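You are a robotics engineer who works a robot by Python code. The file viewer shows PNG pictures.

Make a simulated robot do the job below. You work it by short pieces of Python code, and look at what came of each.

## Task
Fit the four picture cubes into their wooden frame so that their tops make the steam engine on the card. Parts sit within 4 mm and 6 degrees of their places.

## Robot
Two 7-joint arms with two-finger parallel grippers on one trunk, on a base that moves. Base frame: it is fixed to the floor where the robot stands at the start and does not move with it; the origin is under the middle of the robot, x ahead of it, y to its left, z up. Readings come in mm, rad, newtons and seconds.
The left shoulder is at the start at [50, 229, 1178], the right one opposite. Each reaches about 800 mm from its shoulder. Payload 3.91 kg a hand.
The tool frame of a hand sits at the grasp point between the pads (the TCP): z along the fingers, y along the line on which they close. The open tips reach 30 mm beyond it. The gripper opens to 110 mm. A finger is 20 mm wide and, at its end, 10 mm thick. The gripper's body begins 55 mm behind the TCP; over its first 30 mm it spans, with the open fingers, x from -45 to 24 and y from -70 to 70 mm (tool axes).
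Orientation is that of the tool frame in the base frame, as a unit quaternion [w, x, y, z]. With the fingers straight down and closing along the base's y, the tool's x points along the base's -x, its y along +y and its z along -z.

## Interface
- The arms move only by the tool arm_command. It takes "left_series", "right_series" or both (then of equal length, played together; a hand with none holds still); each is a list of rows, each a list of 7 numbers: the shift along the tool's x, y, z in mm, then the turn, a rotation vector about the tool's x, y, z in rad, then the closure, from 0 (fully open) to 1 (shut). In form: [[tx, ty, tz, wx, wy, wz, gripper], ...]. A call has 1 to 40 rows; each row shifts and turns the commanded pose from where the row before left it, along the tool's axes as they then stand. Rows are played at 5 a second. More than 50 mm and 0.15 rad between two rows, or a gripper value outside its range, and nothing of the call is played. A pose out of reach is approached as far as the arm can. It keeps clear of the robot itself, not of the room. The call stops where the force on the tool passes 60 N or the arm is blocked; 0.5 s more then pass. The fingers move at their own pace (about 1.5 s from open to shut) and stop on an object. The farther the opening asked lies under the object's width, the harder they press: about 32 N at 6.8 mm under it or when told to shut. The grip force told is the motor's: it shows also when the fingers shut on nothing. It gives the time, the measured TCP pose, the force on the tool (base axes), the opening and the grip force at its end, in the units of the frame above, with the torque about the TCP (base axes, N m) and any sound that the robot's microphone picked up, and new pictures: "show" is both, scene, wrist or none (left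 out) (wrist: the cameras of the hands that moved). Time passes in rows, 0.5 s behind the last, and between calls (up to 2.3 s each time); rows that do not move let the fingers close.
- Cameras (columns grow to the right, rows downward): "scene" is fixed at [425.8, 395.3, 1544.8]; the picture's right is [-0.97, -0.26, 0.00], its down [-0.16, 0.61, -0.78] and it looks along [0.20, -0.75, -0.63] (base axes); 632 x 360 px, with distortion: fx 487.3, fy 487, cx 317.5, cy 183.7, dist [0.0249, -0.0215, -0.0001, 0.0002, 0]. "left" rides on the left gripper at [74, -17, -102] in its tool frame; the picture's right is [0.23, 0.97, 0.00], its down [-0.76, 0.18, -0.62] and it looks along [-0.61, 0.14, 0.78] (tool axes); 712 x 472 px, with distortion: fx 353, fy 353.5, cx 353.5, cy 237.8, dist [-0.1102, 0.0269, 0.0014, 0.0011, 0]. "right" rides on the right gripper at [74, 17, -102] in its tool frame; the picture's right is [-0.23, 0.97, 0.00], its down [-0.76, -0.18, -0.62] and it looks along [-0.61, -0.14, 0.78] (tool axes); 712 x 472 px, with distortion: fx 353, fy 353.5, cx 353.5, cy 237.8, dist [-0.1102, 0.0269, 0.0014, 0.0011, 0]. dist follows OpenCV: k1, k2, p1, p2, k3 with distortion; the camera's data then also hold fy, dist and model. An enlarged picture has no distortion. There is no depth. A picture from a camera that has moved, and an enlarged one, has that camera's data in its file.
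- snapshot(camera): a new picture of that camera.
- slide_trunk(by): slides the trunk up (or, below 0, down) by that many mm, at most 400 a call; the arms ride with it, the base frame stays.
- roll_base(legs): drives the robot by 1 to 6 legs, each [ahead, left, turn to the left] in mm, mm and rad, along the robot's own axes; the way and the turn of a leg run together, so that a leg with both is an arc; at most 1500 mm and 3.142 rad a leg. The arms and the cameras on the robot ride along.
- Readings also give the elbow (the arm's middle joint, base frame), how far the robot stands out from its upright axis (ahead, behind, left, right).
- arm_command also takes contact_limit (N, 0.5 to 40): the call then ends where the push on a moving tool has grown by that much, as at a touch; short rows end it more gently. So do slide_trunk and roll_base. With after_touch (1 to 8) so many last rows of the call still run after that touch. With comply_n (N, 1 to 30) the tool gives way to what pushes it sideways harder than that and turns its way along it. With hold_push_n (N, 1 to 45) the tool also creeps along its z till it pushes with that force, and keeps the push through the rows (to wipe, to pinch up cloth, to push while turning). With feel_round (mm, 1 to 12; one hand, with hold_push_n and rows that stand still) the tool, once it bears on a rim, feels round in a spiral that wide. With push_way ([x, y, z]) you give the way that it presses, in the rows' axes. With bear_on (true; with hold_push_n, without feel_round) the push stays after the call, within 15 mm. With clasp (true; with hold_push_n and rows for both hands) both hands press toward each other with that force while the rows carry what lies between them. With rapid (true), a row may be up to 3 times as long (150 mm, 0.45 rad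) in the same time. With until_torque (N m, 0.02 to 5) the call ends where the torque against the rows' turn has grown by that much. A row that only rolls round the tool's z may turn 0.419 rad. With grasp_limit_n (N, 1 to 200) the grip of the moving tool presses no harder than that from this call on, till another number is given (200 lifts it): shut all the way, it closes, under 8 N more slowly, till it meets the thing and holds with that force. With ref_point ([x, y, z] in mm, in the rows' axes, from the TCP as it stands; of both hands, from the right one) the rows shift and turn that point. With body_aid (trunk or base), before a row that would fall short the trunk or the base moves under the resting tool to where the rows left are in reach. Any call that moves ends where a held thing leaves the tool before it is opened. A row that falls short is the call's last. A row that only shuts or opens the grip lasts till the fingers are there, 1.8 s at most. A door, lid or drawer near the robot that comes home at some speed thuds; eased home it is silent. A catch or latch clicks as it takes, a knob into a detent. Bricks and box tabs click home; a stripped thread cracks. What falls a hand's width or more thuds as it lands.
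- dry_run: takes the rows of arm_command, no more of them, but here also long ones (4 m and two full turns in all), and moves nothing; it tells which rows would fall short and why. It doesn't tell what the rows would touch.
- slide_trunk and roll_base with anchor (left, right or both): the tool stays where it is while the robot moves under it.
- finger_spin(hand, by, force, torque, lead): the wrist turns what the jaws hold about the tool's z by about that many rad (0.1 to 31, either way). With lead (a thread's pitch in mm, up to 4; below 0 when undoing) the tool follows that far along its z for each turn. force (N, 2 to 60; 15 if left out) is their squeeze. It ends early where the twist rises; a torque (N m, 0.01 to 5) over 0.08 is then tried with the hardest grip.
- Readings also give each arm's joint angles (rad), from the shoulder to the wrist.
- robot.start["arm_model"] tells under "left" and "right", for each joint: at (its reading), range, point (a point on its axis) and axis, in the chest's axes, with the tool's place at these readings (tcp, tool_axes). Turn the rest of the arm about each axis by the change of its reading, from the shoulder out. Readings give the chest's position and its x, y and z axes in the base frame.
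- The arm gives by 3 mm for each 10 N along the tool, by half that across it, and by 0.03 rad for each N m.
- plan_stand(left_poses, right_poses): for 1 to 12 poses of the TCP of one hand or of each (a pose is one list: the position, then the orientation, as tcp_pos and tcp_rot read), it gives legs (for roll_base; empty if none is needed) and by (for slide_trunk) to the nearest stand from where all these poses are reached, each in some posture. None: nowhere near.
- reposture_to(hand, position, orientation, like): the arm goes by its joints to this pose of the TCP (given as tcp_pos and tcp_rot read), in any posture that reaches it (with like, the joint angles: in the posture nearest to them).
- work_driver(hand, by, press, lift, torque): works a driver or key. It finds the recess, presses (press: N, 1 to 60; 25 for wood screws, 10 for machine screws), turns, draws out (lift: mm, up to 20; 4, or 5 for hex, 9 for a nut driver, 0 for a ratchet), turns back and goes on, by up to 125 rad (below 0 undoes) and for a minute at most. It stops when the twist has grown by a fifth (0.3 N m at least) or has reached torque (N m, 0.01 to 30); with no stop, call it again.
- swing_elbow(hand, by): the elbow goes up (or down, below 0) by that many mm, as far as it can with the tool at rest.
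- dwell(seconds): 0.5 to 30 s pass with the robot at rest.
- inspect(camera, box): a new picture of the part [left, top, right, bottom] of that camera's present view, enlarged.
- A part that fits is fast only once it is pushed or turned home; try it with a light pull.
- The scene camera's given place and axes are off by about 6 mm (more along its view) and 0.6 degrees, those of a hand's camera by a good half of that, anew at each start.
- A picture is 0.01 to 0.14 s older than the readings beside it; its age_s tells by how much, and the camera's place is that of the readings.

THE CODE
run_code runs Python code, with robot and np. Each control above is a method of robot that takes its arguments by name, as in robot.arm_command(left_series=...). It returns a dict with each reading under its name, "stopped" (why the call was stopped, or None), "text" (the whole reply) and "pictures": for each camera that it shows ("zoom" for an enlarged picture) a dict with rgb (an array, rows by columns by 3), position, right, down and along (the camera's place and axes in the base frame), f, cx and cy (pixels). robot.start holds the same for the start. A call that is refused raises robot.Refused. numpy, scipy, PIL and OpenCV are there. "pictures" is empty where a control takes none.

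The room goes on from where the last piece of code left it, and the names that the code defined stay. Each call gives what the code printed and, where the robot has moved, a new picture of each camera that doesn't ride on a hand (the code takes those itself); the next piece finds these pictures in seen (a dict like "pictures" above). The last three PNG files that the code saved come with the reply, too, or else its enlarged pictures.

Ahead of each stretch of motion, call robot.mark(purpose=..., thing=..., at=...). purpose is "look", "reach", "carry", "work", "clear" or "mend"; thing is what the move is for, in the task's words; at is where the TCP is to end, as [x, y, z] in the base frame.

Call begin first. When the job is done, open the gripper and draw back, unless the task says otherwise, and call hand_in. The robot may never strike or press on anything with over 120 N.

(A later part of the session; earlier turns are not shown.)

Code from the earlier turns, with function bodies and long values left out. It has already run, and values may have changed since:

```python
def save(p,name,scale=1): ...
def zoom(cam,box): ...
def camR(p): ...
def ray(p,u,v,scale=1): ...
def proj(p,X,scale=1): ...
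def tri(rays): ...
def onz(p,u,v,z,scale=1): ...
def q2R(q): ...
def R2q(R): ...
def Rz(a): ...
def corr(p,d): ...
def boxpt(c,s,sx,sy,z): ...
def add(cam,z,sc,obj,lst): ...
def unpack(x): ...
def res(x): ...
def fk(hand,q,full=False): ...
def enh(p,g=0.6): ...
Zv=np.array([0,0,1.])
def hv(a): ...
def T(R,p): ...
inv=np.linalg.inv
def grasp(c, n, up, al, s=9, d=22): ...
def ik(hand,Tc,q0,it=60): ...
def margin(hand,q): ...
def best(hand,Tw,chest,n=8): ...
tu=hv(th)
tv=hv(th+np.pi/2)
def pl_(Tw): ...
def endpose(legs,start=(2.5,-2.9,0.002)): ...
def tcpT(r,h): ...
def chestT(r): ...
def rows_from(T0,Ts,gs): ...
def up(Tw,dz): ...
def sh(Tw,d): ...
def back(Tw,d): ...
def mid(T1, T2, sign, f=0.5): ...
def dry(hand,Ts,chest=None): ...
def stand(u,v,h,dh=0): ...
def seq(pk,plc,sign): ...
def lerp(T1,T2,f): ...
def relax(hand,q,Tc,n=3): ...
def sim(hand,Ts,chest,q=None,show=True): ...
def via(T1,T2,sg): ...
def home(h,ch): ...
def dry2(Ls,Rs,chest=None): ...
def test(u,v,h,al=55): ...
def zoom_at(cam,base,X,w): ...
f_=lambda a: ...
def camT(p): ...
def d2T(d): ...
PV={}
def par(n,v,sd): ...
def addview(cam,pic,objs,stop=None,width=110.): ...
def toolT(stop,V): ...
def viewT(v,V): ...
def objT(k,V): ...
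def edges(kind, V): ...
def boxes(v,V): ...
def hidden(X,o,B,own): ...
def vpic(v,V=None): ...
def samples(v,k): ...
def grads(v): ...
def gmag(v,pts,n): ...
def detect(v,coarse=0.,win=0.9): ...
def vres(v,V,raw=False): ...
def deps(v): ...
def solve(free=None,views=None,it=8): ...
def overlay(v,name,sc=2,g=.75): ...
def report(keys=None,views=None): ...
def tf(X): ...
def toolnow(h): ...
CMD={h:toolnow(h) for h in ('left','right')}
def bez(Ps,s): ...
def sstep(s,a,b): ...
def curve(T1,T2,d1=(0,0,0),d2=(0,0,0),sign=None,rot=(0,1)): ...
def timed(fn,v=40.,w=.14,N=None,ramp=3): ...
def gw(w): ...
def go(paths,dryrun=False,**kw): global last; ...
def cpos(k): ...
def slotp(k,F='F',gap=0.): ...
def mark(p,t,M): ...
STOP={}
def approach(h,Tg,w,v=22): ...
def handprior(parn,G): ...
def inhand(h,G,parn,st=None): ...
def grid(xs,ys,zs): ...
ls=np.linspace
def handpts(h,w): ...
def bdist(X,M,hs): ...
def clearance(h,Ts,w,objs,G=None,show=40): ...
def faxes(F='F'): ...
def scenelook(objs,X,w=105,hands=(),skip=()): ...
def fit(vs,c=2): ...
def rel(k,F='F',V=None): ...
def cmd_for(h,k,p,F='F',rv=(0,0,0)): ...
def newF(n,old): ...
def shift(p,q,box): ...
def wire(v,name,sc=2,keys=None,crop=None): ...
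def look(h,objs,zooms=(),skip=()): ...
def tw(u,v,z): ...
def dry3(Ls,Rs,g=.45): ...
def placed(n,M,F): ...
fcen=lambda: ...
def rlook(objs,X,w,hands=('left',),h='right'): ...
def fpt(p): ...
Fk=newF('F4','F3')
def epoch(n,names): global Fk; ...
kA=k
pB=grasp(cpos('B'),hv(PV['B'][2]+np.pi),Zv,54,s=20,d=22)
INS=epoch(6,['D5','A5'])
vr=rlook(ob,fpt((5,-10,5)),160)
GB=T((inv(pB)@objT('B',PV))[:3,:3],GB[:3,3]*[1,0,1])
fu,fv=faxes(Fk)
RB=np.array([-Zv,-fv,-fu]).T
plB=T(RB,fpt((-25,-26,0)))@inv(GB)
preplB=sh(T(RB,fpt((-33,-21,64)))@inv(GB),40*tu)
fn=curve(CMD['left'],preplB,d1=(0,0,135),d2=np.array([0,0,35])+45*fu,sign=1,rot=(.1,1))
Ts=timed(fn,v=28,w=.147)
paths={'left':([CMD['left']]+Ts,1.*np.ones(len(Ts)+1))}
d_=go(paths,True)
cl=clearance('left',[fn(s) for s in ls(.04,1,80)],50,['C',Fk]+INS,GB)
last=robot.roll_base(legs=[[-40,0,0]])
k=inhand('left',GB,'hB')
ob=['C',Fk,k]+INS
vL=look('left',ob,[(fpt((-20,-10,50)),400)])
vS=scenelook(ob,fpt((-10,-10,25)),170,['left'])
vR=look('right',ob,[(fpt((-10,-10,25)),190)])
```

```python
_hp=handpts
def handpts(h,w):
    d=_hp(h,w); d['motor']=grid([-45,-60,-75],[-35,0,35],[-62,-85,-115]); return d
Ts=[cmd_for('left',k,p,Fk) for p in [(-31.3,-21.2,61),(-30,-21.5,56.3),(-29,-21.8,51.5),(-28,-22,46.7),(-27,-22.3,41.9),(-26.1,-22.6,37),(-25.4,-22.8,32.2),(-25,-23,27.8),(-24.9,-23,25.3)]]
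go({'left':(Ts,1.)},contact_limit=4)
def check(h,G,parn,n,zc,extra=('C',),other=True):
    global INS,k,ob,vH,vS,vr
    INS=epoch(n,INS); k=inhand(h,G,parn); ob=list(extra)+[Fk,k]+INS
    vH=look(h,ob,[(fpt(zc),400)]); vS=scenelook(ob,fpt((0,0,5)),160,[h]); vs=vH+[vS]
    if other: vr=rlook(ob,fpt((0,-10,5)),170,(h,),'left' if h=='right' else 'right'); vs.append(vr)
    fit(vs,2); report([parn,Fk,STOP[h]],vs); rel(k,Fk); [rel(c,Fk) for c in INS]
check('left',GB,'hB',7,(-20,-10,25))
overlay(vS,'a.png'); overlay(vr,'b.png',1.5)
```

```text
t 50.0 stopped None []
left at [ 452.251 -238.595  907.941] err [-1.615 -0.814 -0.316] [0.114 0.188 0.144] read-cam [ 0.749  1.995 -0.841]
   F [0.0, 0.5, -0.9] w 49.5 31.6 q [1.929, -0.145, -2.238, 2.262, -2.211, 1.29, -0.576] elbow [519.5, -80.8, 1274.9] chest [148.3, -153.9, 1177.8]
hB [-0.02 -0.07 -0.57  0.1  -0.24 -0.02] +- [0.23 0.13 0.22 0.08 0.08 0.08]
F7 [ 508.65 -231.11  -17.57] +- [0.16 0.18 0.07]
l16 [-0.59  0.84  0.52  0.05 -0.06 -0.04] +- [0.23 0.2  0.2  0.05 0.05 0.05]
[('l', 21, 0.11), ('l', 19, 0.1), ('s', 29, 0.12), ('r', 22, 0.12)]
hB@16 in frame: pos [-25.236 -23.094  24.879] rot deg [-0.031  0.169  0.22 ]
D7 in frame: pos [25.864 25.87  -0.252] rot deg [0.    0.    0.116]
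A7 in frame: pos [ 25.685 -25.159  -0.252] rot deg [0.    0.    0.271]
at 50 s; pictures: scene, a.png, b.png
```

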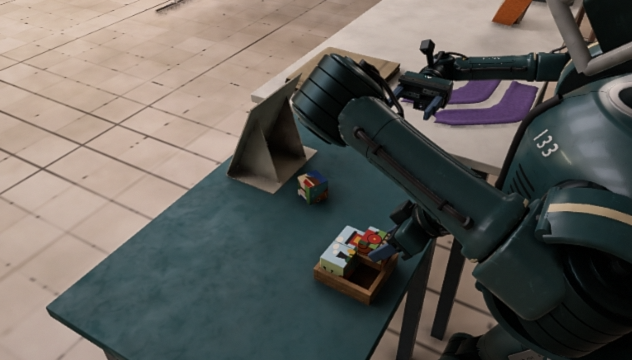

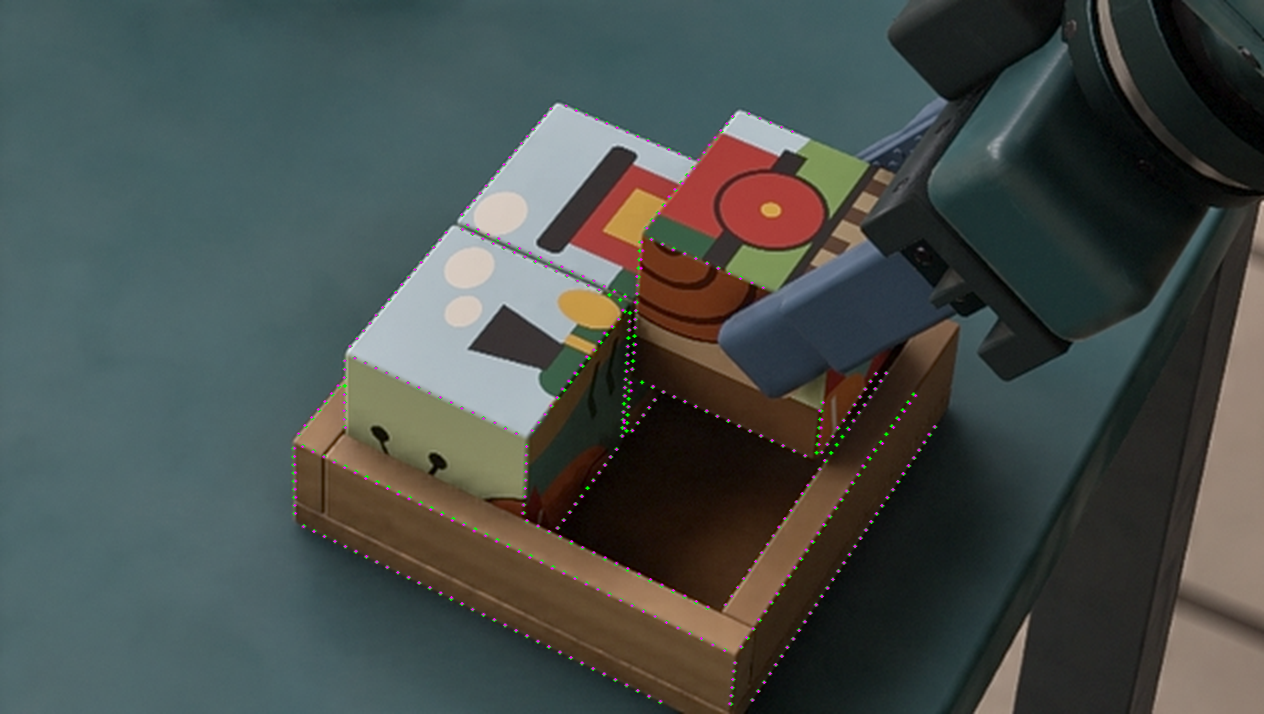

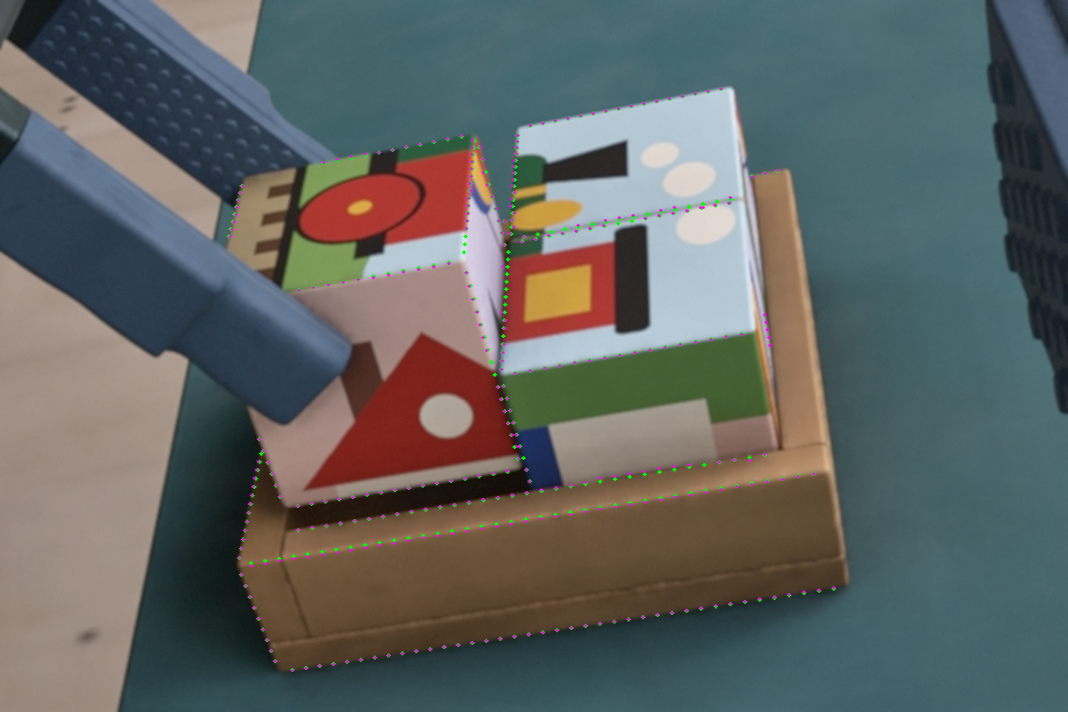

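```python
Ts=[cmd_for('left',k,p,Fk,rv=(0,0,.1)) for p in [(-24.7,-23.2,23.7),(-24.6,-23.4,21.5),(-24.6,-23.7,18),(-24.7,-24.3,13.5),(-24.8,-25,9),(-24.9,-25.7,4.5),(-24.9,-26.2,1.5),(-24.9,-26.4,0.1)]]
go({'left':(Ts,1.)},contact_limit=5)
check('left',GB,'hB',8,(-20,-10,10))
overlay(vS,'a.png'); overlay(vr,'b.png',1.5)
```

```text
t 52.0 stopped None []
left at [ 452.858 -241.763  883.124] err [-0.257 -0.789 -0.281] [ 0.168 -0.118  0.221] read-cam [-0.858  0.963 -0.324]
   F [-0.2, 0.4, -0.8] w 49.5 32.5 q [1.81, -0.148, -2.265, 2.211, -2.288, 1.351, -0.586] elbow [529.9, -84.0, 1238.7] chest [148.3, -153.9, 1178.4]
hB [ 0.02 -0.12 -0.57  0.09 -0.32 -0.04] +- [0.22 0.13 0.21 0.07 0.07 0.07]
F8 [ 509.07 -231.58  -17.45] +- [0.15 0.17 0.07]
l17 [ 0.44  0.46 -0.12  0.   -0.08 -0.02] +- [0.21 0.19 0.19 0.05 0.05 0.05]
[('l', 21, 0.11), ('l', 19, 0.09), ('s', 23, 0.11), ('r', 17, 0.13)]
hB@17 in frame: pos [-25.264 -25.799   0.139] rot deg [ 0.22  -0.205  0.085]
D8 in frame: pos [25.766 26.011 -0.247] rot deg [0.    0.    0.198]
A8 in frame: pos [ 26.047 -24.799  -0.247] rot deg [0.    0.    0.218]
at 52 s; pictures: scene, a.png, b.png
```

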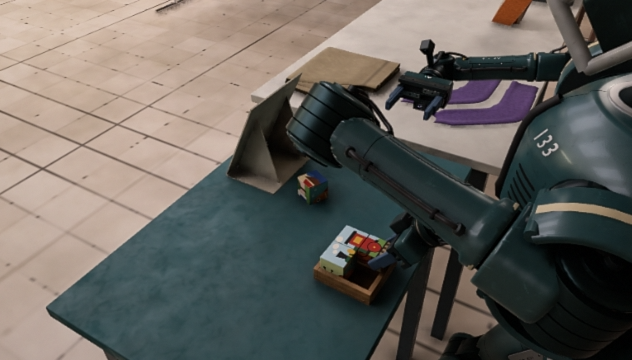

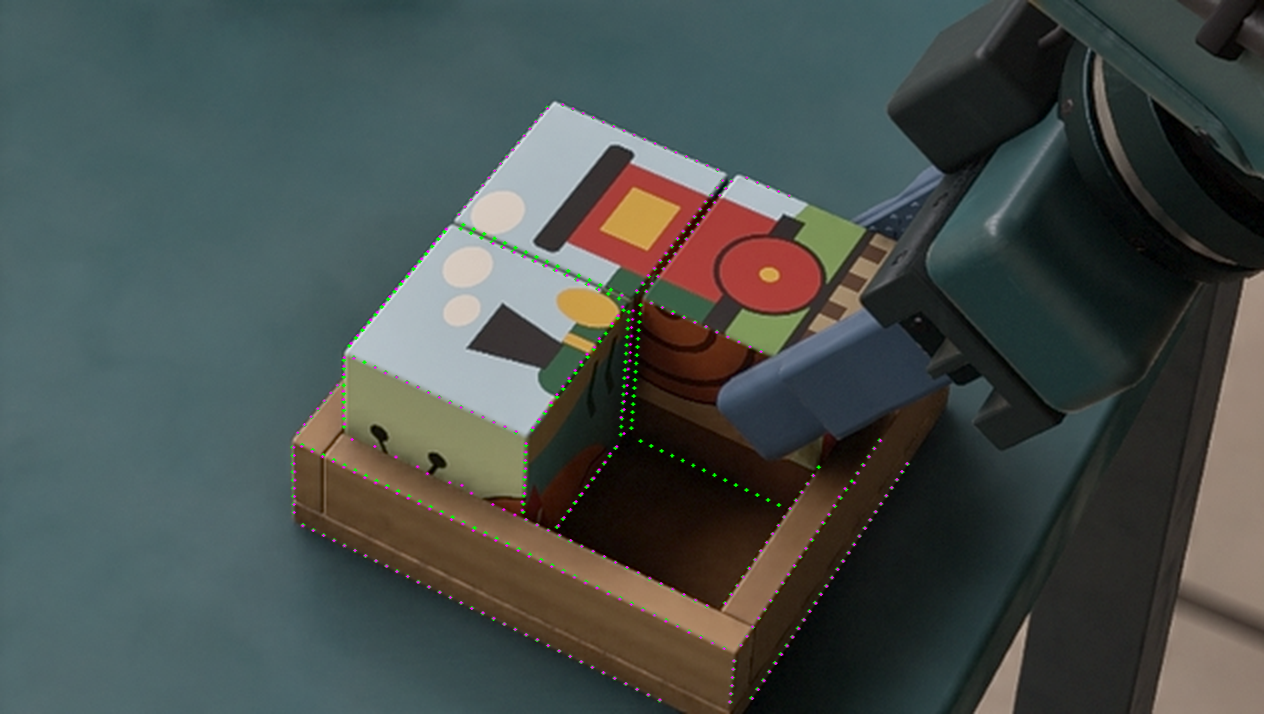

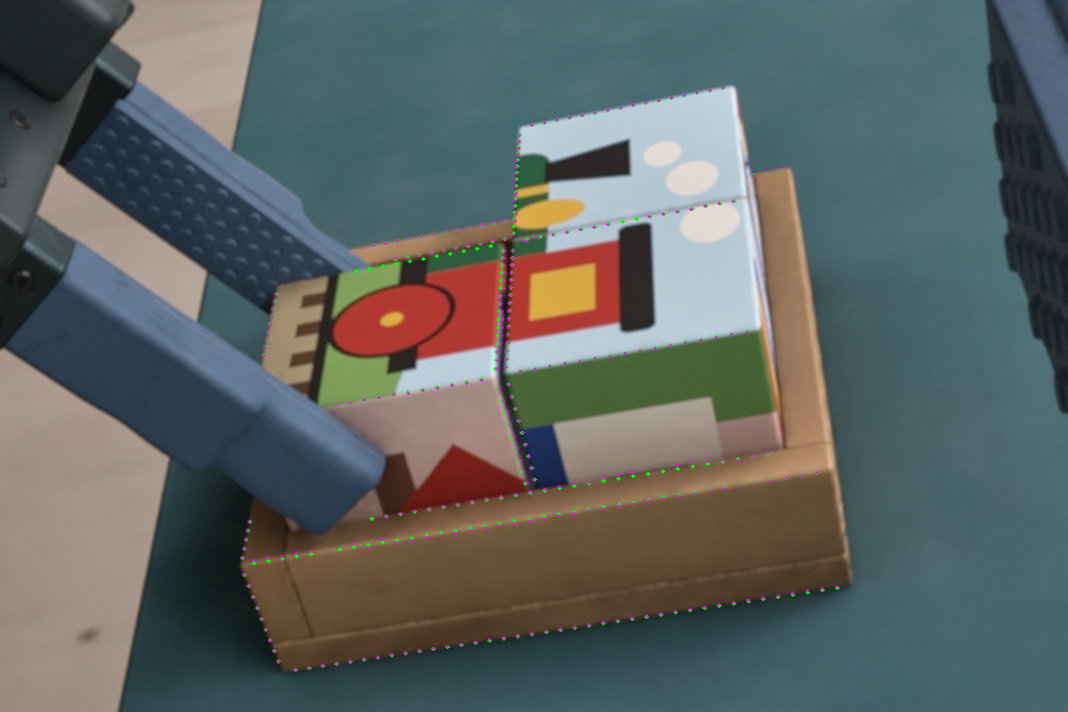

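```python
kB=k
nC=hv(PV['C'][2]+np.pi); chn=chestT(last); print(tf(CMD['right'][:3,3]))
for al in (62,70):
    pC=grasp(cpos('C'),Zv,nC,al,s=5,d=21)
    fn=curve(CMD['left'],pC,d1=np.array([0,0,130])-10*fu,d2=np.array([0,0,40])-70*pC[:3,2],rot=(.12,.85))
    Ts=timed(fn,v=30,w=.14)
    print(al,len(Ts),go({'left':(Ts,gw(72))},True),clearance('left',[fn(s) for s in ls(0,1,80)],66,ob))
    qC,w_=sim('left',Ts[::4]+[pC],chn,show=False); print(qC,w_)
    for u,v,z in [(130,-20,1030),(130,-60,1030),(170,-20,1030),(170,20,1030),(170,0,1000)]:
        hoL=grasp(tw(u,v,z),tv,-tu,al,s=5,d=21)
        f2=curve(pC,hoL,d1=(0,0,120),rot=(.1,1)); T2=timed(f2,v=35)
        print('  ',u,v,z,go({'left':(Ts+T2,.4)},True)[:100],sim('left',T2[::3]+[hoL],chn,qC,False))
```

```text
[ 130.361 -262.288 1030.913]
62 15 every row is in reach {'finger-C': 8.0, 'finger-F8': 3.0, 'finger-hB@17': 6.8, 'finger-D8': 25.6, 'finger-A8': 26.7, 'finger-table': 26.7}
[ 1.532 -0.142 -1.999  1.103 -1.852  0.863 -2.135] 0.25927309386447694
   130 -20 1030 every row is in reach (array([ 0.462,  0.752, -0.934,  2.258, -2.604,  0.253, -1.279]), np.float64(0.16599379809639192))
   130 -60 1030 every row is in reach (array([ 0.447,  0.581, -0.937,  2.216, -2.67 ,  0.359, -1.309]), np.float64(0.08629097537665009))
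   170 -20 1030 every row is in reach (array([ 0.622,  0.751, -1.021,  2.127, -2.493,  0.178, -1.3  ]), np.float64(0.26098737771310815))
   170 20 1030 every row is in reach (array([ 0.684,  0.916, -1.089,  2.148, -2.349,  0.047, -1.356]), np.float64(0.2610004996492744))
   170 0 1000 every row is in reach (array([ 0.609,  0.823, -1.087,  2.083, -2.404,  0.041, -1.403]), np.float64(0.2610340844519508))
70 15 every row is in reach {'finger-C': 8.0, 'finger-F8': 3.0, 'finger-hB@17': 6.8, 'finger-D8': 25.6, 'finger-A8': 26.7, 'finger-table': 26.7}
[ 1.498 -0.197 -1.934  0.939 -1.676  0.986 -2.356] 0.20491308001674588
   130 -20 1030 every row is in reach (array([ 0.78 ,  0.868, -1.235,  2.184, -2.169,  0.035, -1.54 ]), np.float64(0.20617905026673772))
   130 -60 1030 every row is in reach (array([ 0.689,  0.698, -1.139,  2.149, -2.383,  0.172, -1.411]), np.float64(0.20616515142656192))
   170 -20 1030 every row is in reach (array([ 0.723,  0.782, -1.086,  2.046, -1.242,  0.166, -2.474]), np.float64(0.2061711534318021))
   170 20 1030 every row is in reach (array([ 0.575,  0.85 , -0.897,  2.061, -1.033,  0.293, -2.693]), np.float64(0.2061856580537416))
   170 0 1000 every row is in reach (array([ 0.496,  0.75 , -0.88 ,  2.001, -1.119,  0.31 , -2.72 ]), np.float64(0.2062210100206073))
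at 52 s; pictures: scene
```

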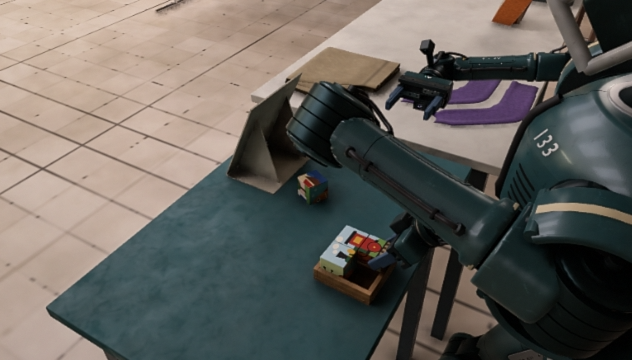

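```python
al=65
pC=grasp(cpos('C'),Zv,nC,al,s=5,d=21)
fn=curve(CMD['left'],pC,d1=np.array([0,0,130])-10*fu,d2=np.array([0,0,40])-70*pC[:3,2],rot=(.12,.85))
TsC=timed(fn,v=30,w=.14); qC,w_=sim('left',TsC[::4]+[pC],chn,show=False); print(qC)
for u,v,z in [(130,-40,1030),(160,-40,1010)]:
  for ang in (0,30,60,90):
    a=np.radians(ang); side=-np.cos(a)*tu+np.sin(a)*Zv; sideR=np.cos(a)*Zv+np.sin(a)*tu
    hoL=grasp(tw(u,v,z),tv,side,al,s=5,d=21); hoR=grasp(tw(u,v,z),-tv,sideR,90,s=0,d=11)
    f2=curve(pC,hoL,d1=(0,0,120),rot=(.1,1)); T2=timed(f2,v=35)
    print(u,v,z,ang,len(T2),go({'left':(TsC+T2,.4)},True)[:60],sim('left',T2[::3]+[hoL],chn,qC,False),sim('right',[hoR],chn,None,False))
```

```text
[ 1.52  -0.159 -1.974  1.047 -1.779  0.906 -2.222]
130 -40 1030 0 17 every row is in reach (array([ 0.547,  0.715, -1.013,  2.215, -2.556,  0.238, -1.304]), np.float64(0.2411980003628056)) (array([ 0.564,  0.959, -0.798,  1.914, -0.564,  0.85 , -1.507]), np.float64(0.5993934941403418))
130 -40 1030 30 18 every row is in reach (array([ 0.862,  0.783, -1.196,  2.245, -2.404,  0.41 , -0.732]), np.float64(0.24382564179866745)) (array([ 0.633,  0.993, -0.893,  1.914, -0.487,  0.823, -1.045]), np.float64(0.5993994052698148))
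130 -40 1030 60 20 every row is in reach (array([ 1.261,  0.807, -1.482,  2.166, -1.85 ,  0.381, -0.539]), np.float64(0.24382191256214636)) (array([ 0.701,  1.02 , -0.984,  1.914, -0.416,  0.803, -0.579]), np.float64(0.5994186037926406))
130 -40 1030 90 22 every row is in reach (array([ 1.353,  0.761, -1.513,  2.007, -1.135,  0.523, -0.693]), np.float64(0.24383172381013607)) (array([ 0.77 ,  1.041, -1.074,  1.914, -0.349,  0.787, -0.111]), np.float64(0.5994481981200306))
160 -40 1010 0 16 every row is in reach (array([ 0.633,  0.711, -1.095,  2.08 , -2.424,  0.128, -1.407]), np.float64(0.24385144667920416)) (array([ 0.6  ,  0.872, -0.817,  1.761, -0.586,  0.923, -1.536]), np.float64(0.7283245375246372))
160 -40 1010 30 18 every row is in reach (array([ 0.891,  0.761, -1.242,  2.114, -2.263,  0.319, -0.886]), np.float64(0.24381918898830612)) (array([ 0.665,  0.906, -0.912,  1.761, -0.507,  0.895, -1.071]), np.float64(0.729899974750359))
160 -40 1010 60 20 every row is in reach (array([ 1.267,  0.771, -1.527,  2.036, -1.636,  0.329, -0.788]), np.float64(0.24381632471044531)) (array([ 0.73 ,  0.934, -1.006,  1.761, -0.43 ,  0.872, -0.605]), np.float64(0.731416550516814))
160 -40 1010 90 22 every row is in reach (array([ 1.292,  0.714, -1.482,  1.872, -1.058,  0.572, -0.841]), np.float64(0.2438266158511261)) (array([ 0.796,  0.956, -1.098,  1.761, -0.357,  0.854, -0.138]), np.float64(0.7328748140748171))
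at 52 s; pictures: scene
```

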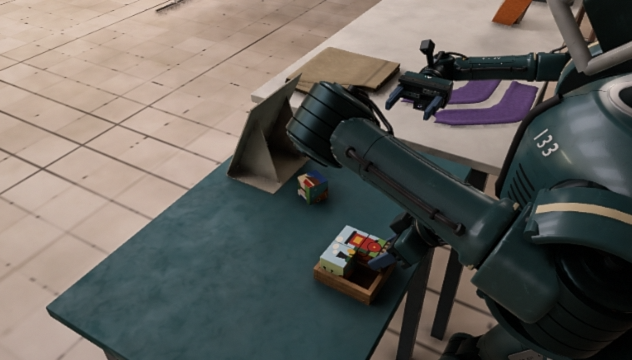

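```python
cl=clearance('left',[fn(s) for s in ls(0,1,80)],66,ob,show=60)
d_=go({'left':(TsC,gw(72))},True); print(len(TsC),d_,cl); assert 'every row' in d_ and min(cl.values())>2.5
mark('clear','picture cube with the big wheel',CMD['left'])
go({'left':([CMD['left']],[gw(66)])})
mark('reach','last picture cube',pC)
go({'left':(TsC,gw(72))})
placed('B8',objT(kB,PV),Fk); INS=epoch(9,INS+['B8']); ob=['C',Fk]+INS
vL=look('left',ob,[(cpos('C'),330)]); vr=rlook(ob,fpt((0,-10,5)),170); vS=scenelook(ob,fpt((0,0,5)),150,['left'])
fit(vL+[vr,vS],2.5); report(['C',Fk,STOP['left']],vL+[vr,vS]); [rel(c,Fk) for c in INS]
print(inv(toolT(STOP['left'],PV))@objT('C',PV),inv(pC)@objT('C',PV))
overlay(vL[0],'a.png',1.5); overlay(vS,'b.png')
```

```text
15 every row is in reach {'finger-C': 8.0, 'finger-F8': 3.0, 'finger-hB@17': 6.8, 'finger-D8': 25.6, 'finger-A8': 26.7, 'finger-table': 26.6, 'finger-card': 59.0, 'body-C': 56.0, 'body-hB@17': 59.5, 'cam-A8': 53.1}
t 52.6 stopped None []
left at [ 452.559 -240.671  882.916] err [-0.556  0.303 -0.489] [ 0.293 -0.087 -0.302] read-cam [-0.459  0.071 -0.116]
   F [0.4, 0.3, -0.1] w 66.2 0.0 q [1.812, -0.145, -2.269, 2.215, -2.295, 1.346, -0.592] elbow [531.0, -83.7, 1238.4] chest [148.3, -153.9, 1178.4]
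t 55.9 stopped None []
left at [ 640.989 -424.309  878.081] err [-1.771 -1.808 -0.412] [0.11  0.188 0.118] read-cam [ 0.711  3.509 -0.281]
   F [-0.2, 0.3, 0.7] w 72.2 0.1 q [1.588, -0.195, -2.096, 1.049, -1.655, 0.833, -2.203] elbow [528.0, -100.8, 1173.1] chest [148.3, -154.0, 1178.4]
C [ 649.32 -428.56  -41.43] +- [0.18 0.2  0.07]
F9 [ 509.05 -231.43  -17.42] +- [0.15 0.18 0.07]
l18 [ 0.24  1.65 -0.45 -0.06 -0.06  0.02] +- [0.23 0.19 0.21 0.08 0.07 0.07]
[('l', 7, 0.16), ('l', 7, 0.11), ('r', 19, 0.12), ('s', 27, 0.13)]
D9 in frame: pos [25.867 25.865 -0.24 ] rot deg [0.    0.    0.328]
A9 in frame: pos [ 24.538 -24.961  -0.24 ] rot deg [ 0.     0.    -0.464]
B9 in frame: pos [-25.238 -25.768  -0.24 ] rot deg [0.    0.    0.217]
[[-0.907 -0.002 -0.42   5.286]
 [-0.003  1.     0.     0.637]
 [ 0.42   0.001 -0.907 33.957]
 [ 0.     0.     0.     1.   ]] [[-0.906 -0.    -0.423  5.916]
 [-0.     1.     0.    -0.207]
 [ 0.423  0.    -0.906 33.809]
 [ 0.     0.     0.     1.   ]]
at 56 s; pictures: scene, a.png, b.png
```

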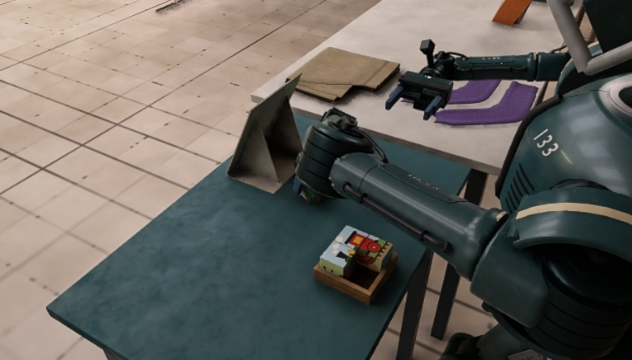

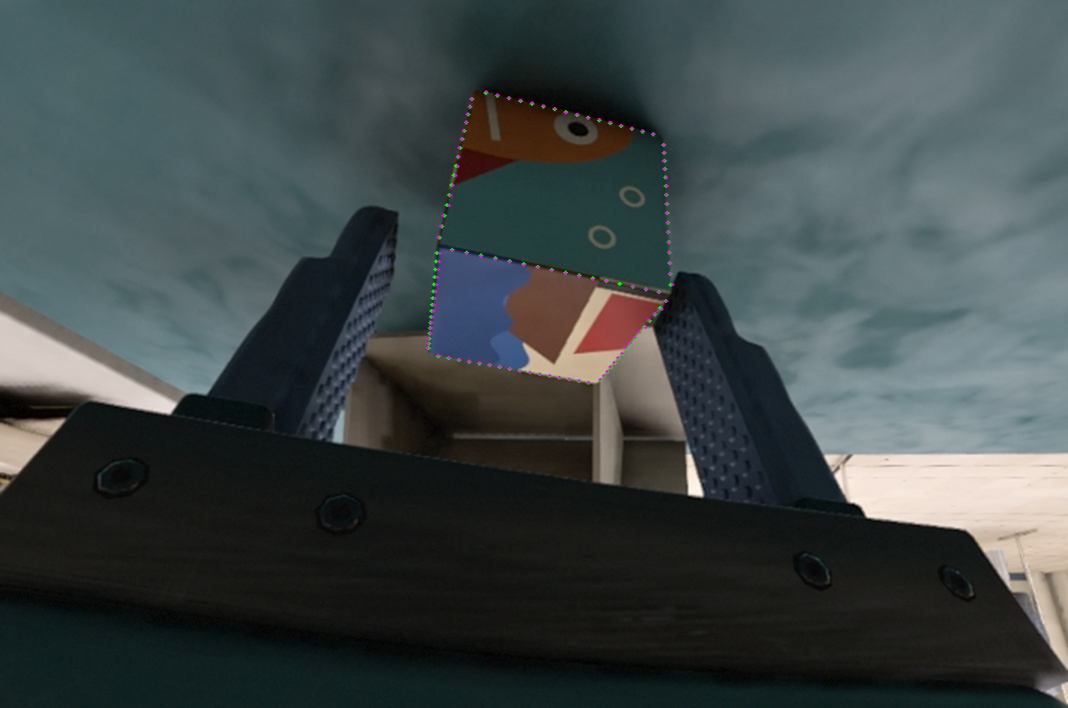

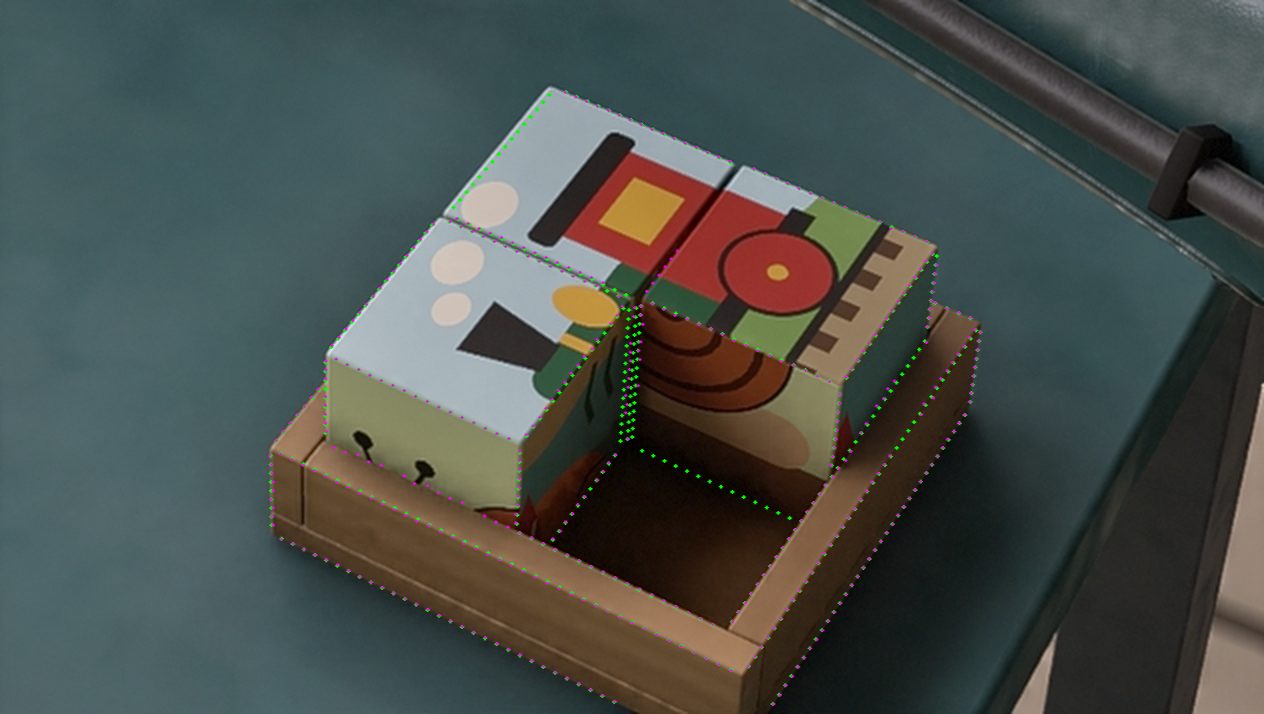

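```python
PV['A9']=PV['A8'].copy(); fit([vr,vS],0); [rel(c,Fk) for c in INS]
GC=inv(toolT(STOP['left'],PV))@objT('C',PV); GC=T((inv(pC)@objT('C',PV))[:3,:3],GC[:3,3]*[1,0,1])
Hc=tw(150,-55,1015)
hoL=grasp(Hc,tv,Zv,al,s=5,d=21)
f2=curve(CMD['left'],hoL,d1=np.array([0,0,110])-10*tu,rot=(.08,1)); Ts=timed(f2,v=30,w=.145)
cl=clearance('left',[f2(s) for s in ls(.04,1,80)],50,[Fk]+INS,GC,60)
d_=go({'left':(Ts,1.)},True); print(len(Ts),d_,cl); assert 'every row' in d_ and min(cl.values())>8
go({'left':([CMD['left']],[1.])})
assert 48<last['left_gripper_width']<51
mark('carry','last picture cube',hoL)
go({'left':(Ts,1.)})
k=inhand('left',GC,'hC'); ob=[Fk,k]+INS
vL=look('left',ob,[(Hc,330)],skip=INS); vr=rlook([k],Hc,150)
fit(vL+[vr],3); report(['hC',STOP['left']],vL+[vr]); print(objT(k,PV),Hc)
overlay(vL[0],'a.png',1.5); overlay(vr,'b.png',1.5)
```

```text
D9 in frame: pos [25.887 25.877 -0.239] rot deg [0.    0.    0.302]
A9 in frame: pos [ 26.044 -24.994  -0.239] rot deg [0.    0.    0.048]
B9 in frame: pos [-25.242 -25.739  -0.239] rot deg [0.    0.    0.263]
21 every row is in reach {'finger-table': 39.5, 'held-table': 12.9, 'held-card': 49.1}
t 57.1 stopped None []
left at [ 640.911 -424.291  878.294] err [-1.849 -1.79  -0.199] [0.071 0.144 0.093] read-cam [ 0.689  3.591 -0.294]
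   F [0.1, 0.6, 1.1] w 49.3 31.9 q [1.59, -0.194, -2.096, 1.051, -1.656, 0.833, -2.201] elbow [529.1, -100.2, 1176.3] chest [148.3, -153.9, 1178.4]
t 61.6 stopped None []
left at [ 541.288 -301.869 1023.752] err [-0.632 -1.219 -0.052] [0.327 0.111 0.065] read-cam [-1.088  1.869 -1.552]
   F [-0.3, 0.4, -0.1] w 49.3 31.9 q [1.527, 0.674, -1.765, 1.902, -0.817, 0.393, -0.96] elbow [549.6, 159.8, 1164.7] chest [149.2, -152.5, 1179.9]
hC [-0.16 -0.06  0.17  0.05 -0.24 -0.15] +- [0.2  0.12 0.23 0.11 0.11 0.11]
l19 [-0.35 -0.5  -0.62  0.02  0.05  0.01] +- [0.31 0.22 0.29 0.08 0.08 0.08]
[('l', 6, 0.16), ('l', 6, 0.12), ('r', 7, 0.13)]
[[   0.002   -0.965    0.263  533.372]
 [   0.008    0.263    0.965 -332.968]
 [  -1.       0.       0.008 1014.172]
 [   0.       0.       0.       1.   ]] [ 533.171 -332.632 1015.   ]
at 62 s; pictures: scene, a.png, b.png
```

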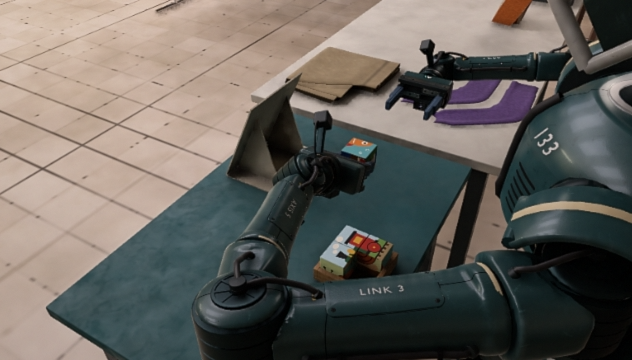

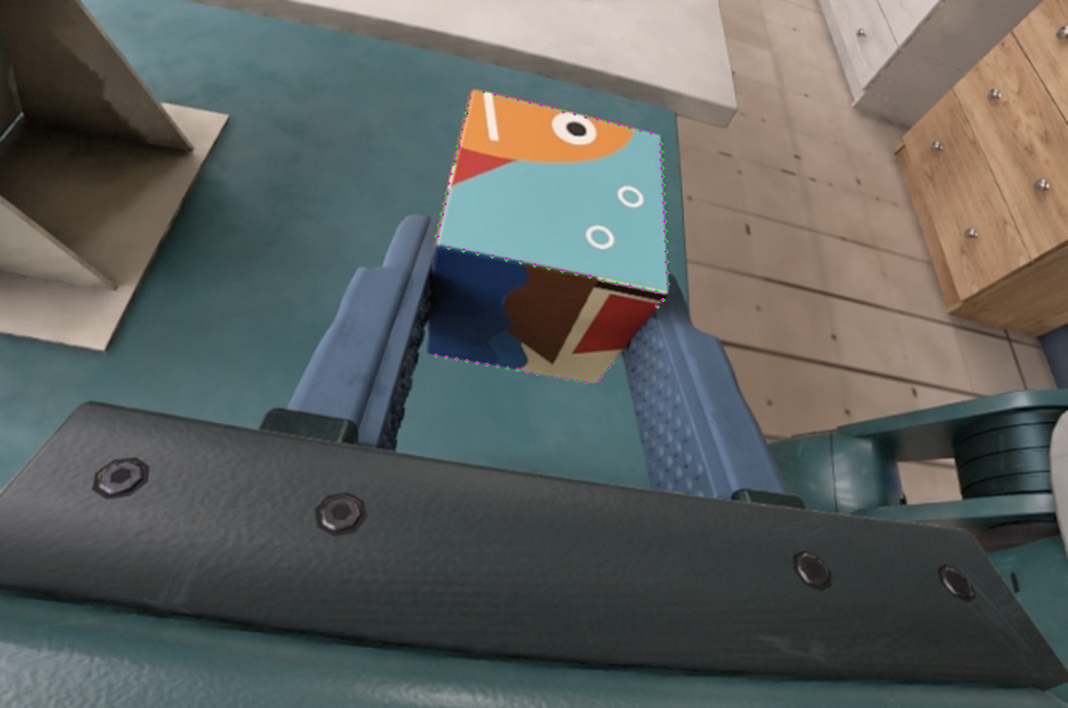

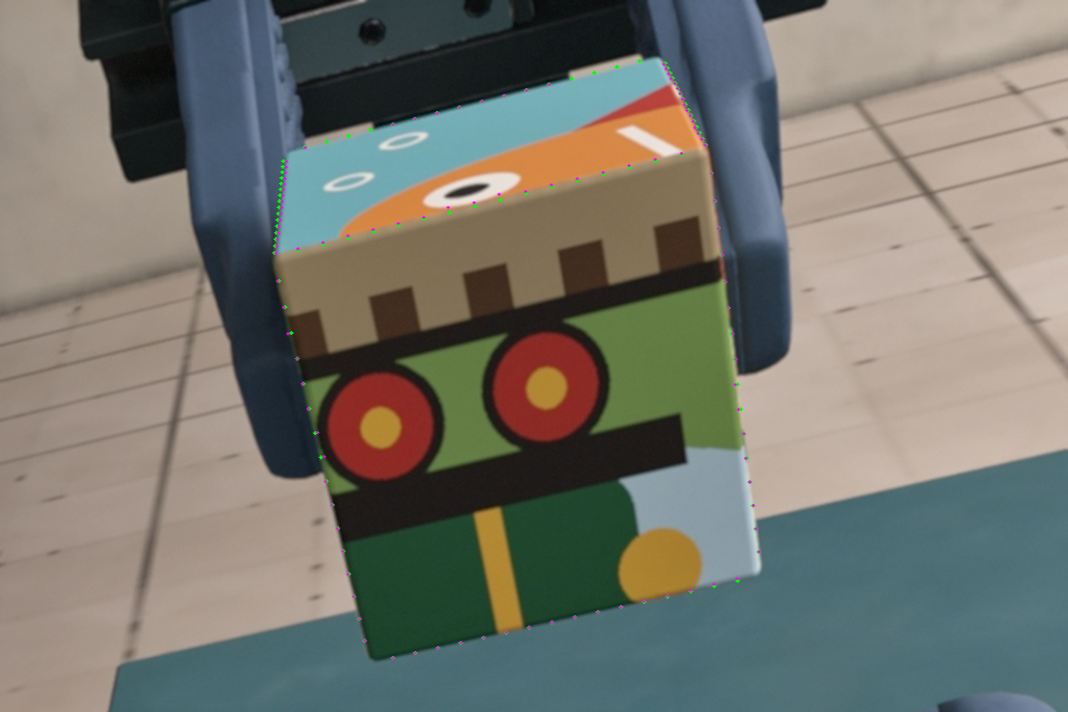

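```python
kCL=k; MC=objT(k,PV)
hoR=grasp(MC[:3,3],-MC[:3,2],-MC[:3,1],90,s=0,d=10.5)
fn=curve(CMD['right'],hoR,d1=30*tv,d2=-70*hoR[:3,2],rot=(0,.78)); Ts=timed(fn,v=22,w=.145)
d_=go({'right':(Ts+[hoR],[gw(74)]*len(Ts)+[gw(48)])},True); print(len(Ts),d_,clearance('right',[fn(s) for s in ls(0,1,50)],73,[k])); assert 'every row' in d_
mark('reach','last picture cube',hoR)
go({'right':(Ts,gw(74))})
vR=look('right',[k],[(MC[:3,3],330)]); 
for v in vR: v['hands']=[(STOP['left'],49.3)]
fit(vR,3); report([STOP['right']],vR)
print(inv(toolT(STOP['right'],PV))@objT(k,PV),inv(hoR)@MC)
overlay(vR[0],'a.png',1.5); save(robot.snapshot(camera='left')['pictures']['left'],'b.png',1.5)
```

```text
17 every row is in reach {'finger-hC@19': 11.5}
t 65.3 stopped None []
right at [ 521.243 -376.755 1013.704] err [-0.407 -0.861 -0.095] [-0.004 -0.321  0.29 ] read-cam [-0.443  0.155  0.396]
   F [-0.6, 0.1, -0.8] w 73.1 0.0 q [0.709, 0.997, -1.004, 1.789, -0.372, 0.899, -0.134] elbow [191.8, -662.5, 1047.4] chest [149.3, -152.5, 1179.9]
r20 [-0.14 -0.17 -0.17 -0.   -0.03  0.02] +- [0.26 0.25 0.33 0.08 0.08 0.08]
[('r', 7, 0.22), ('r', 7, 0.09)]
[[-0.004 -1.     0.007  0.598]
 [ 1.    -0.004  0.001  0.205]
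 [-0.001  0.007  1.    45.732]
 [ 0.     0.     0.     1.   ]] [[ 0.  -1.   0.   0. ]
 [ 1.  -0.   0.   0. ]
 [-0.   0.   1.  44.5]
 [ 0.   0.   0.   1. ]]
at 65 s; pictures: scene, a.png, b.png
```

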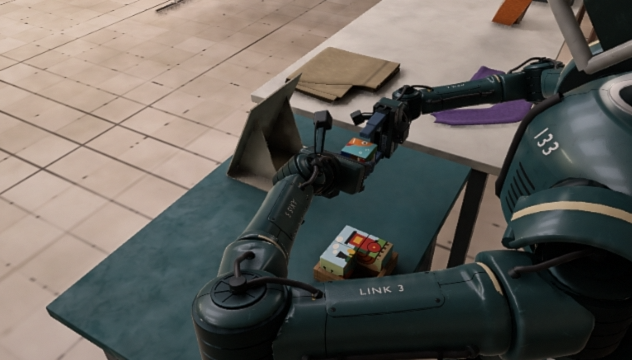

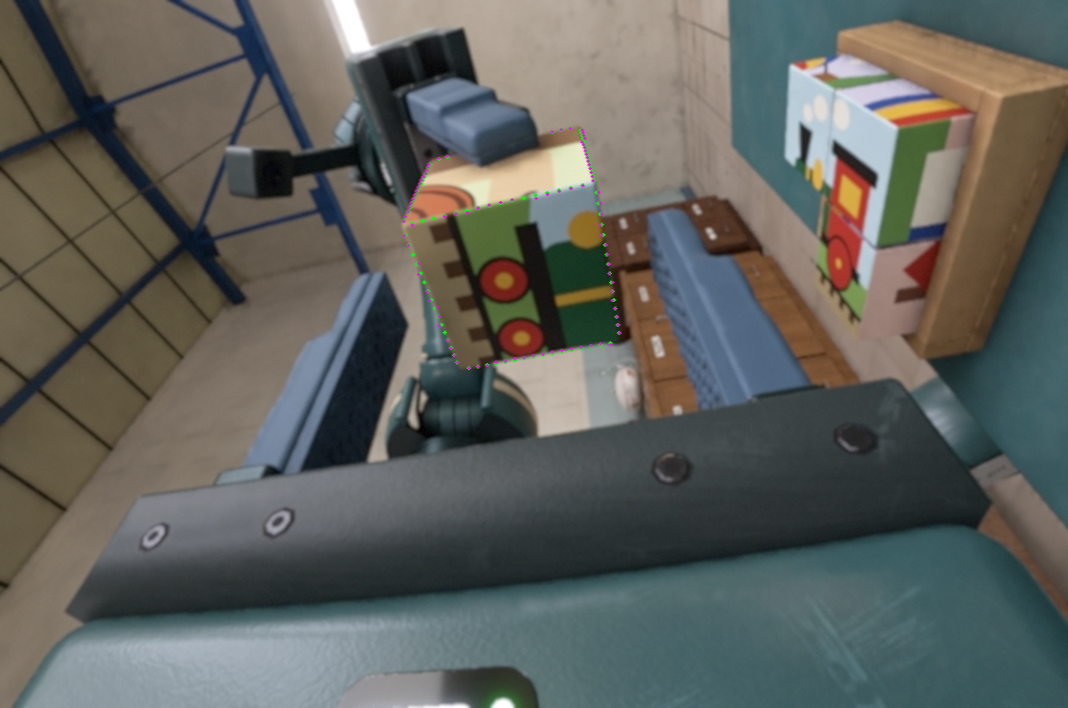

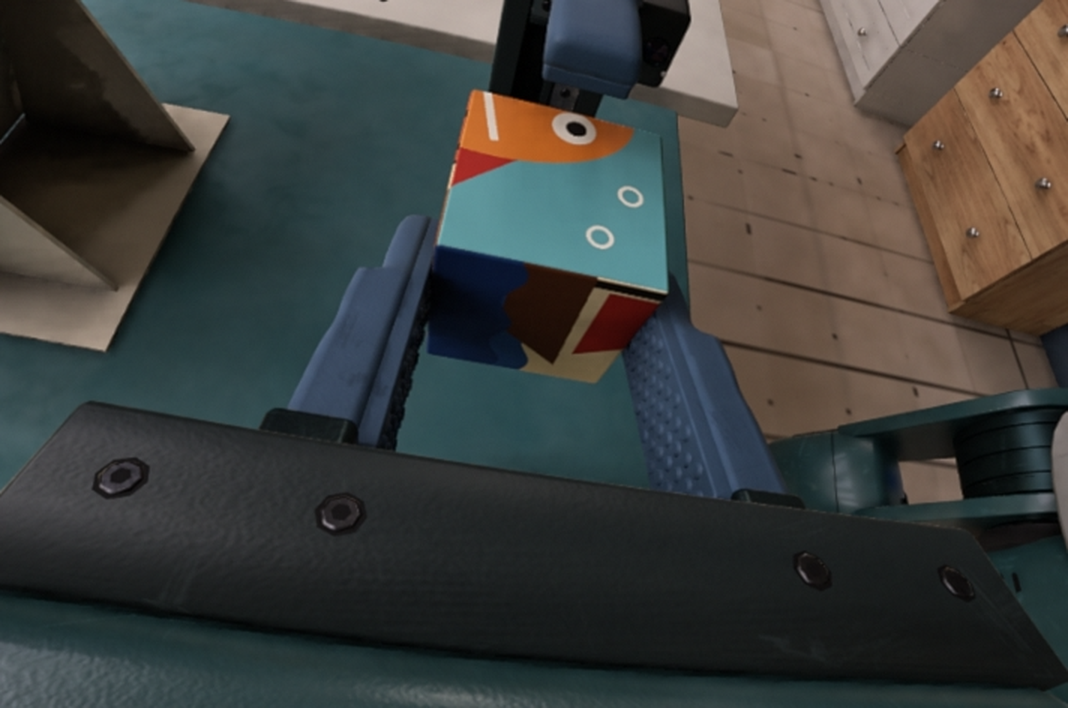

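```python
Tn=CMD['right']@T(np.eye(3),[0.3,0.1,1.7])
go({'right':([Tn,Tn],[gw(60),1.])})
print(last['left_wrist_force'],last['left_gripper_width'])
save(zoom('left',[270,10,500,160]),'a.png',1.5); save(robot.snapshot(camera='right')['pictures']['right'],'b.png',1.5)
```

```text
t 66.5 stopped None []
right at [ 521.796 -375.407 1013.873] err [-0.591 -1.075  0.16 ] [0.086 0.043 0.32 ] read-cam [-0.596 -0.193 -1.573]
   F [0.6, -0.7, 0.5] w 48.9 31.8 q [0.714, 0.993, -1.009, 1.789, -0.377, 0.895, -0.124] elbow [190.7, -661.8, 1047.5] chest [149.3, -152.5, 1179.9]
[-0.2, 0.1, -1.4] 49.3
at 67 s; pictures: scene, a.png, b.png
```

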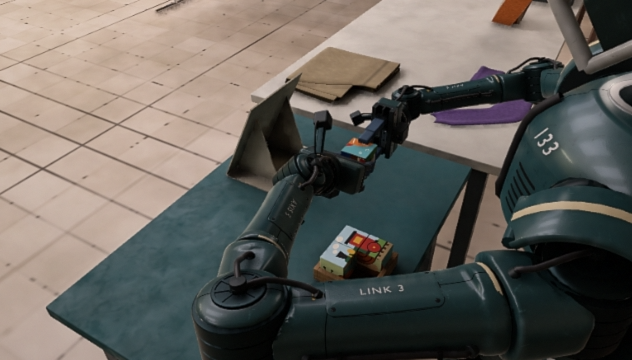

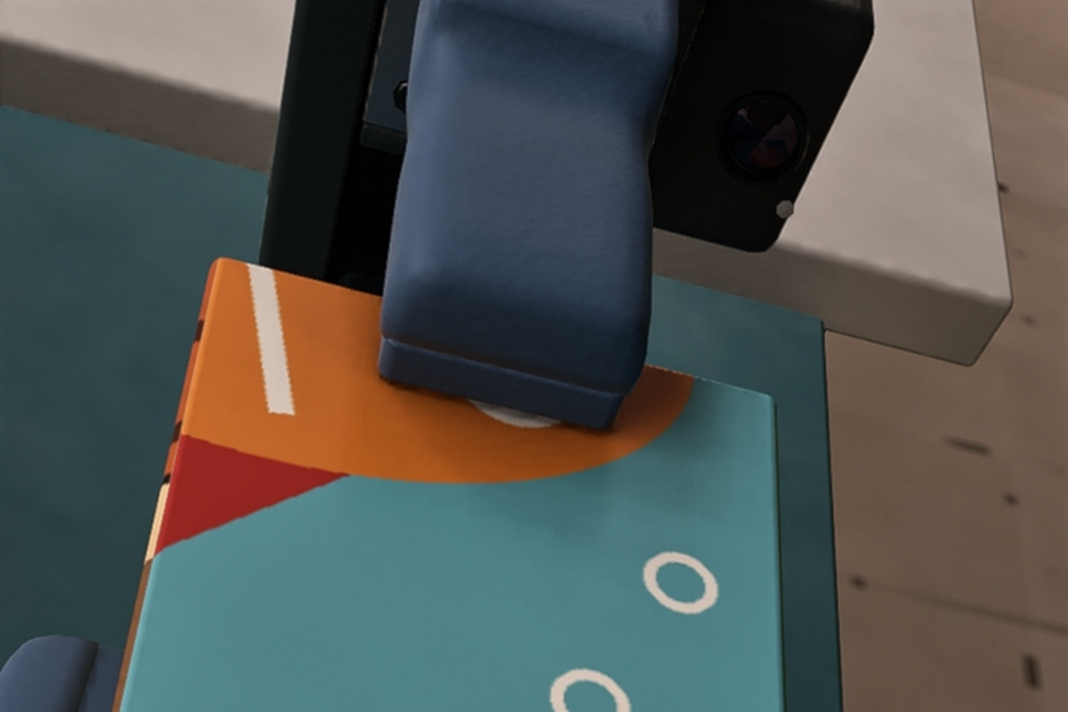

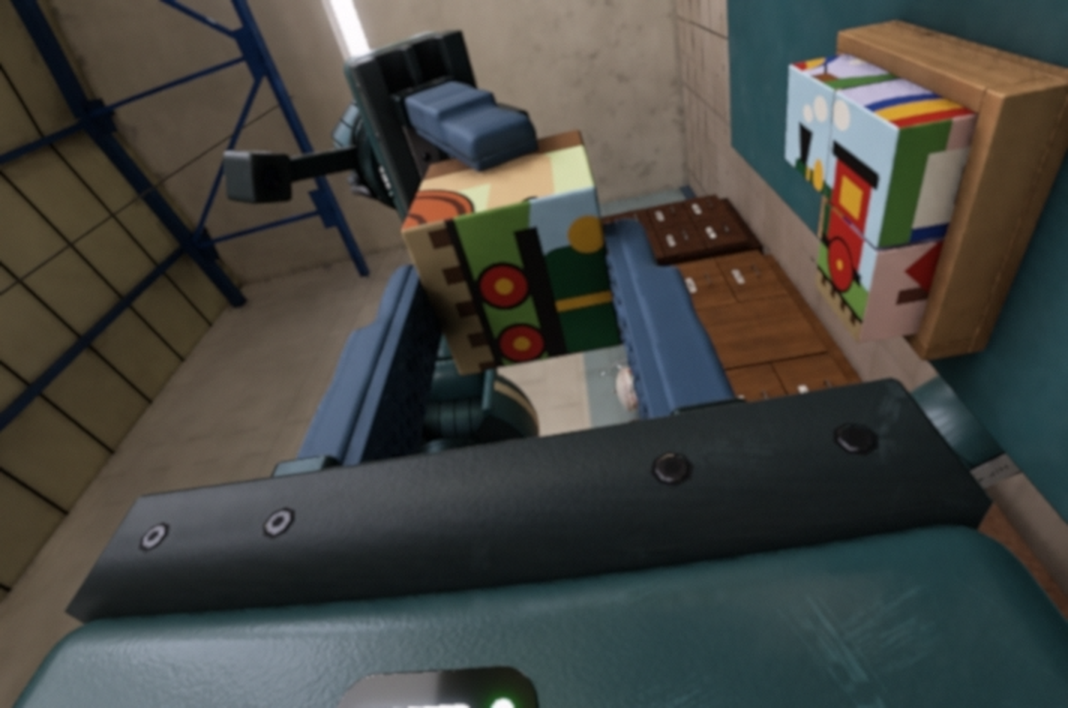

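```python
restL=T(CMD['left'][:3,:3],tw(150,260,1020))
fn=curve(CMD['left'],restL,d1=-80*CMD['left'][:3,2]); Ts=timed(fn,v=45)
paths={'left':([CMD['left']]+Ts,[gw(68)]+list(ls(gw(68),0,len(Ts))))}
d_=go(paths,True); print(len(Ts),d_); assert 'every row' in d_
GC2=T((inv(hoR)@MC)[:3,:3],[0.3,0,44.1])
mark('clear','last picture cube',restL)
go(paths)
k=inhand('right',GC2,'hC2'); ob=[Fk,k]+INS
vR=look('right',[k],[(MC[:3,3],330)])
vL=look('left',ob,[(fpt((0,0,5)),230)],skip=[k]); vS=scenelook([k],MC[:3,3],105,['right'])
for v in vR+[vS]: detect(v,2)
detect(vL[1],0,1.6); solve(it=6); fit(vR+[vS,vL[1]],0)
report(['hC2',STOP['left'],STOP['right'],Fk],vR+[vS,vL[1]]); [rel(c,Fk) for c in INS]; print(last['right_gripper_width'])
overlay(vR[0],'a.png',1.5); overlay(vL[1],'b.png',1.5)
```

```text
10 every row is in reach
t 69.6 stopped None []
left at [ 615.707  -30.374 1019.845] err [-0.584 -1.578 -0.155] [-0.086 -0.061  0.263] read-cam [-0.807  4.174 -0.145]
   F [0.3, -0.6, -0.3] w 110.2 0.0 q [1.323, 1.332, -1.531, 1.765, -0.492, 1.089, -1.557] elbow [424.7, 313.8, 1156.6] chest [148.3, -153.2, 1178.7]
hC2 [ 0.1   0.41 -0.08  0.44 -0.03 -0.14] +- [0.14 0.22 0.28 0.12 0.13 0.11]
l22 [-0.02 -0.19 -0.09 -0.03 -0.03 -0.02] +- [0.32 0.29 0.29 0.06 0.06 0.06]
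r21 [-0.04  0.06 -0.44  0.02 -0.02  0.01] +- [0.26 0.31 0.37 0.08 0.08 0.08]
F9 [ 508.97 -231.45  -17.42] +- [0.14 0.16 0.06]
[('r', 7, 0.24), ('r', 7, 0.13), ('s', 9, 0.12), ('l', 20, 0.09)]
D9 in frame: pos [25.861 25.906 -0.235] rot deg [0.    0.    0.409]
A9 in frame: pos [ 26.048 -25.033  -0.235] rot deg [0.    0.    0.014]
B9 in frame: pos [-25.219 -25.727  -0.235] rot deg [0.    0.    0.252]
48.9
at 70 s; pictures: scene, a.png, b.png
```

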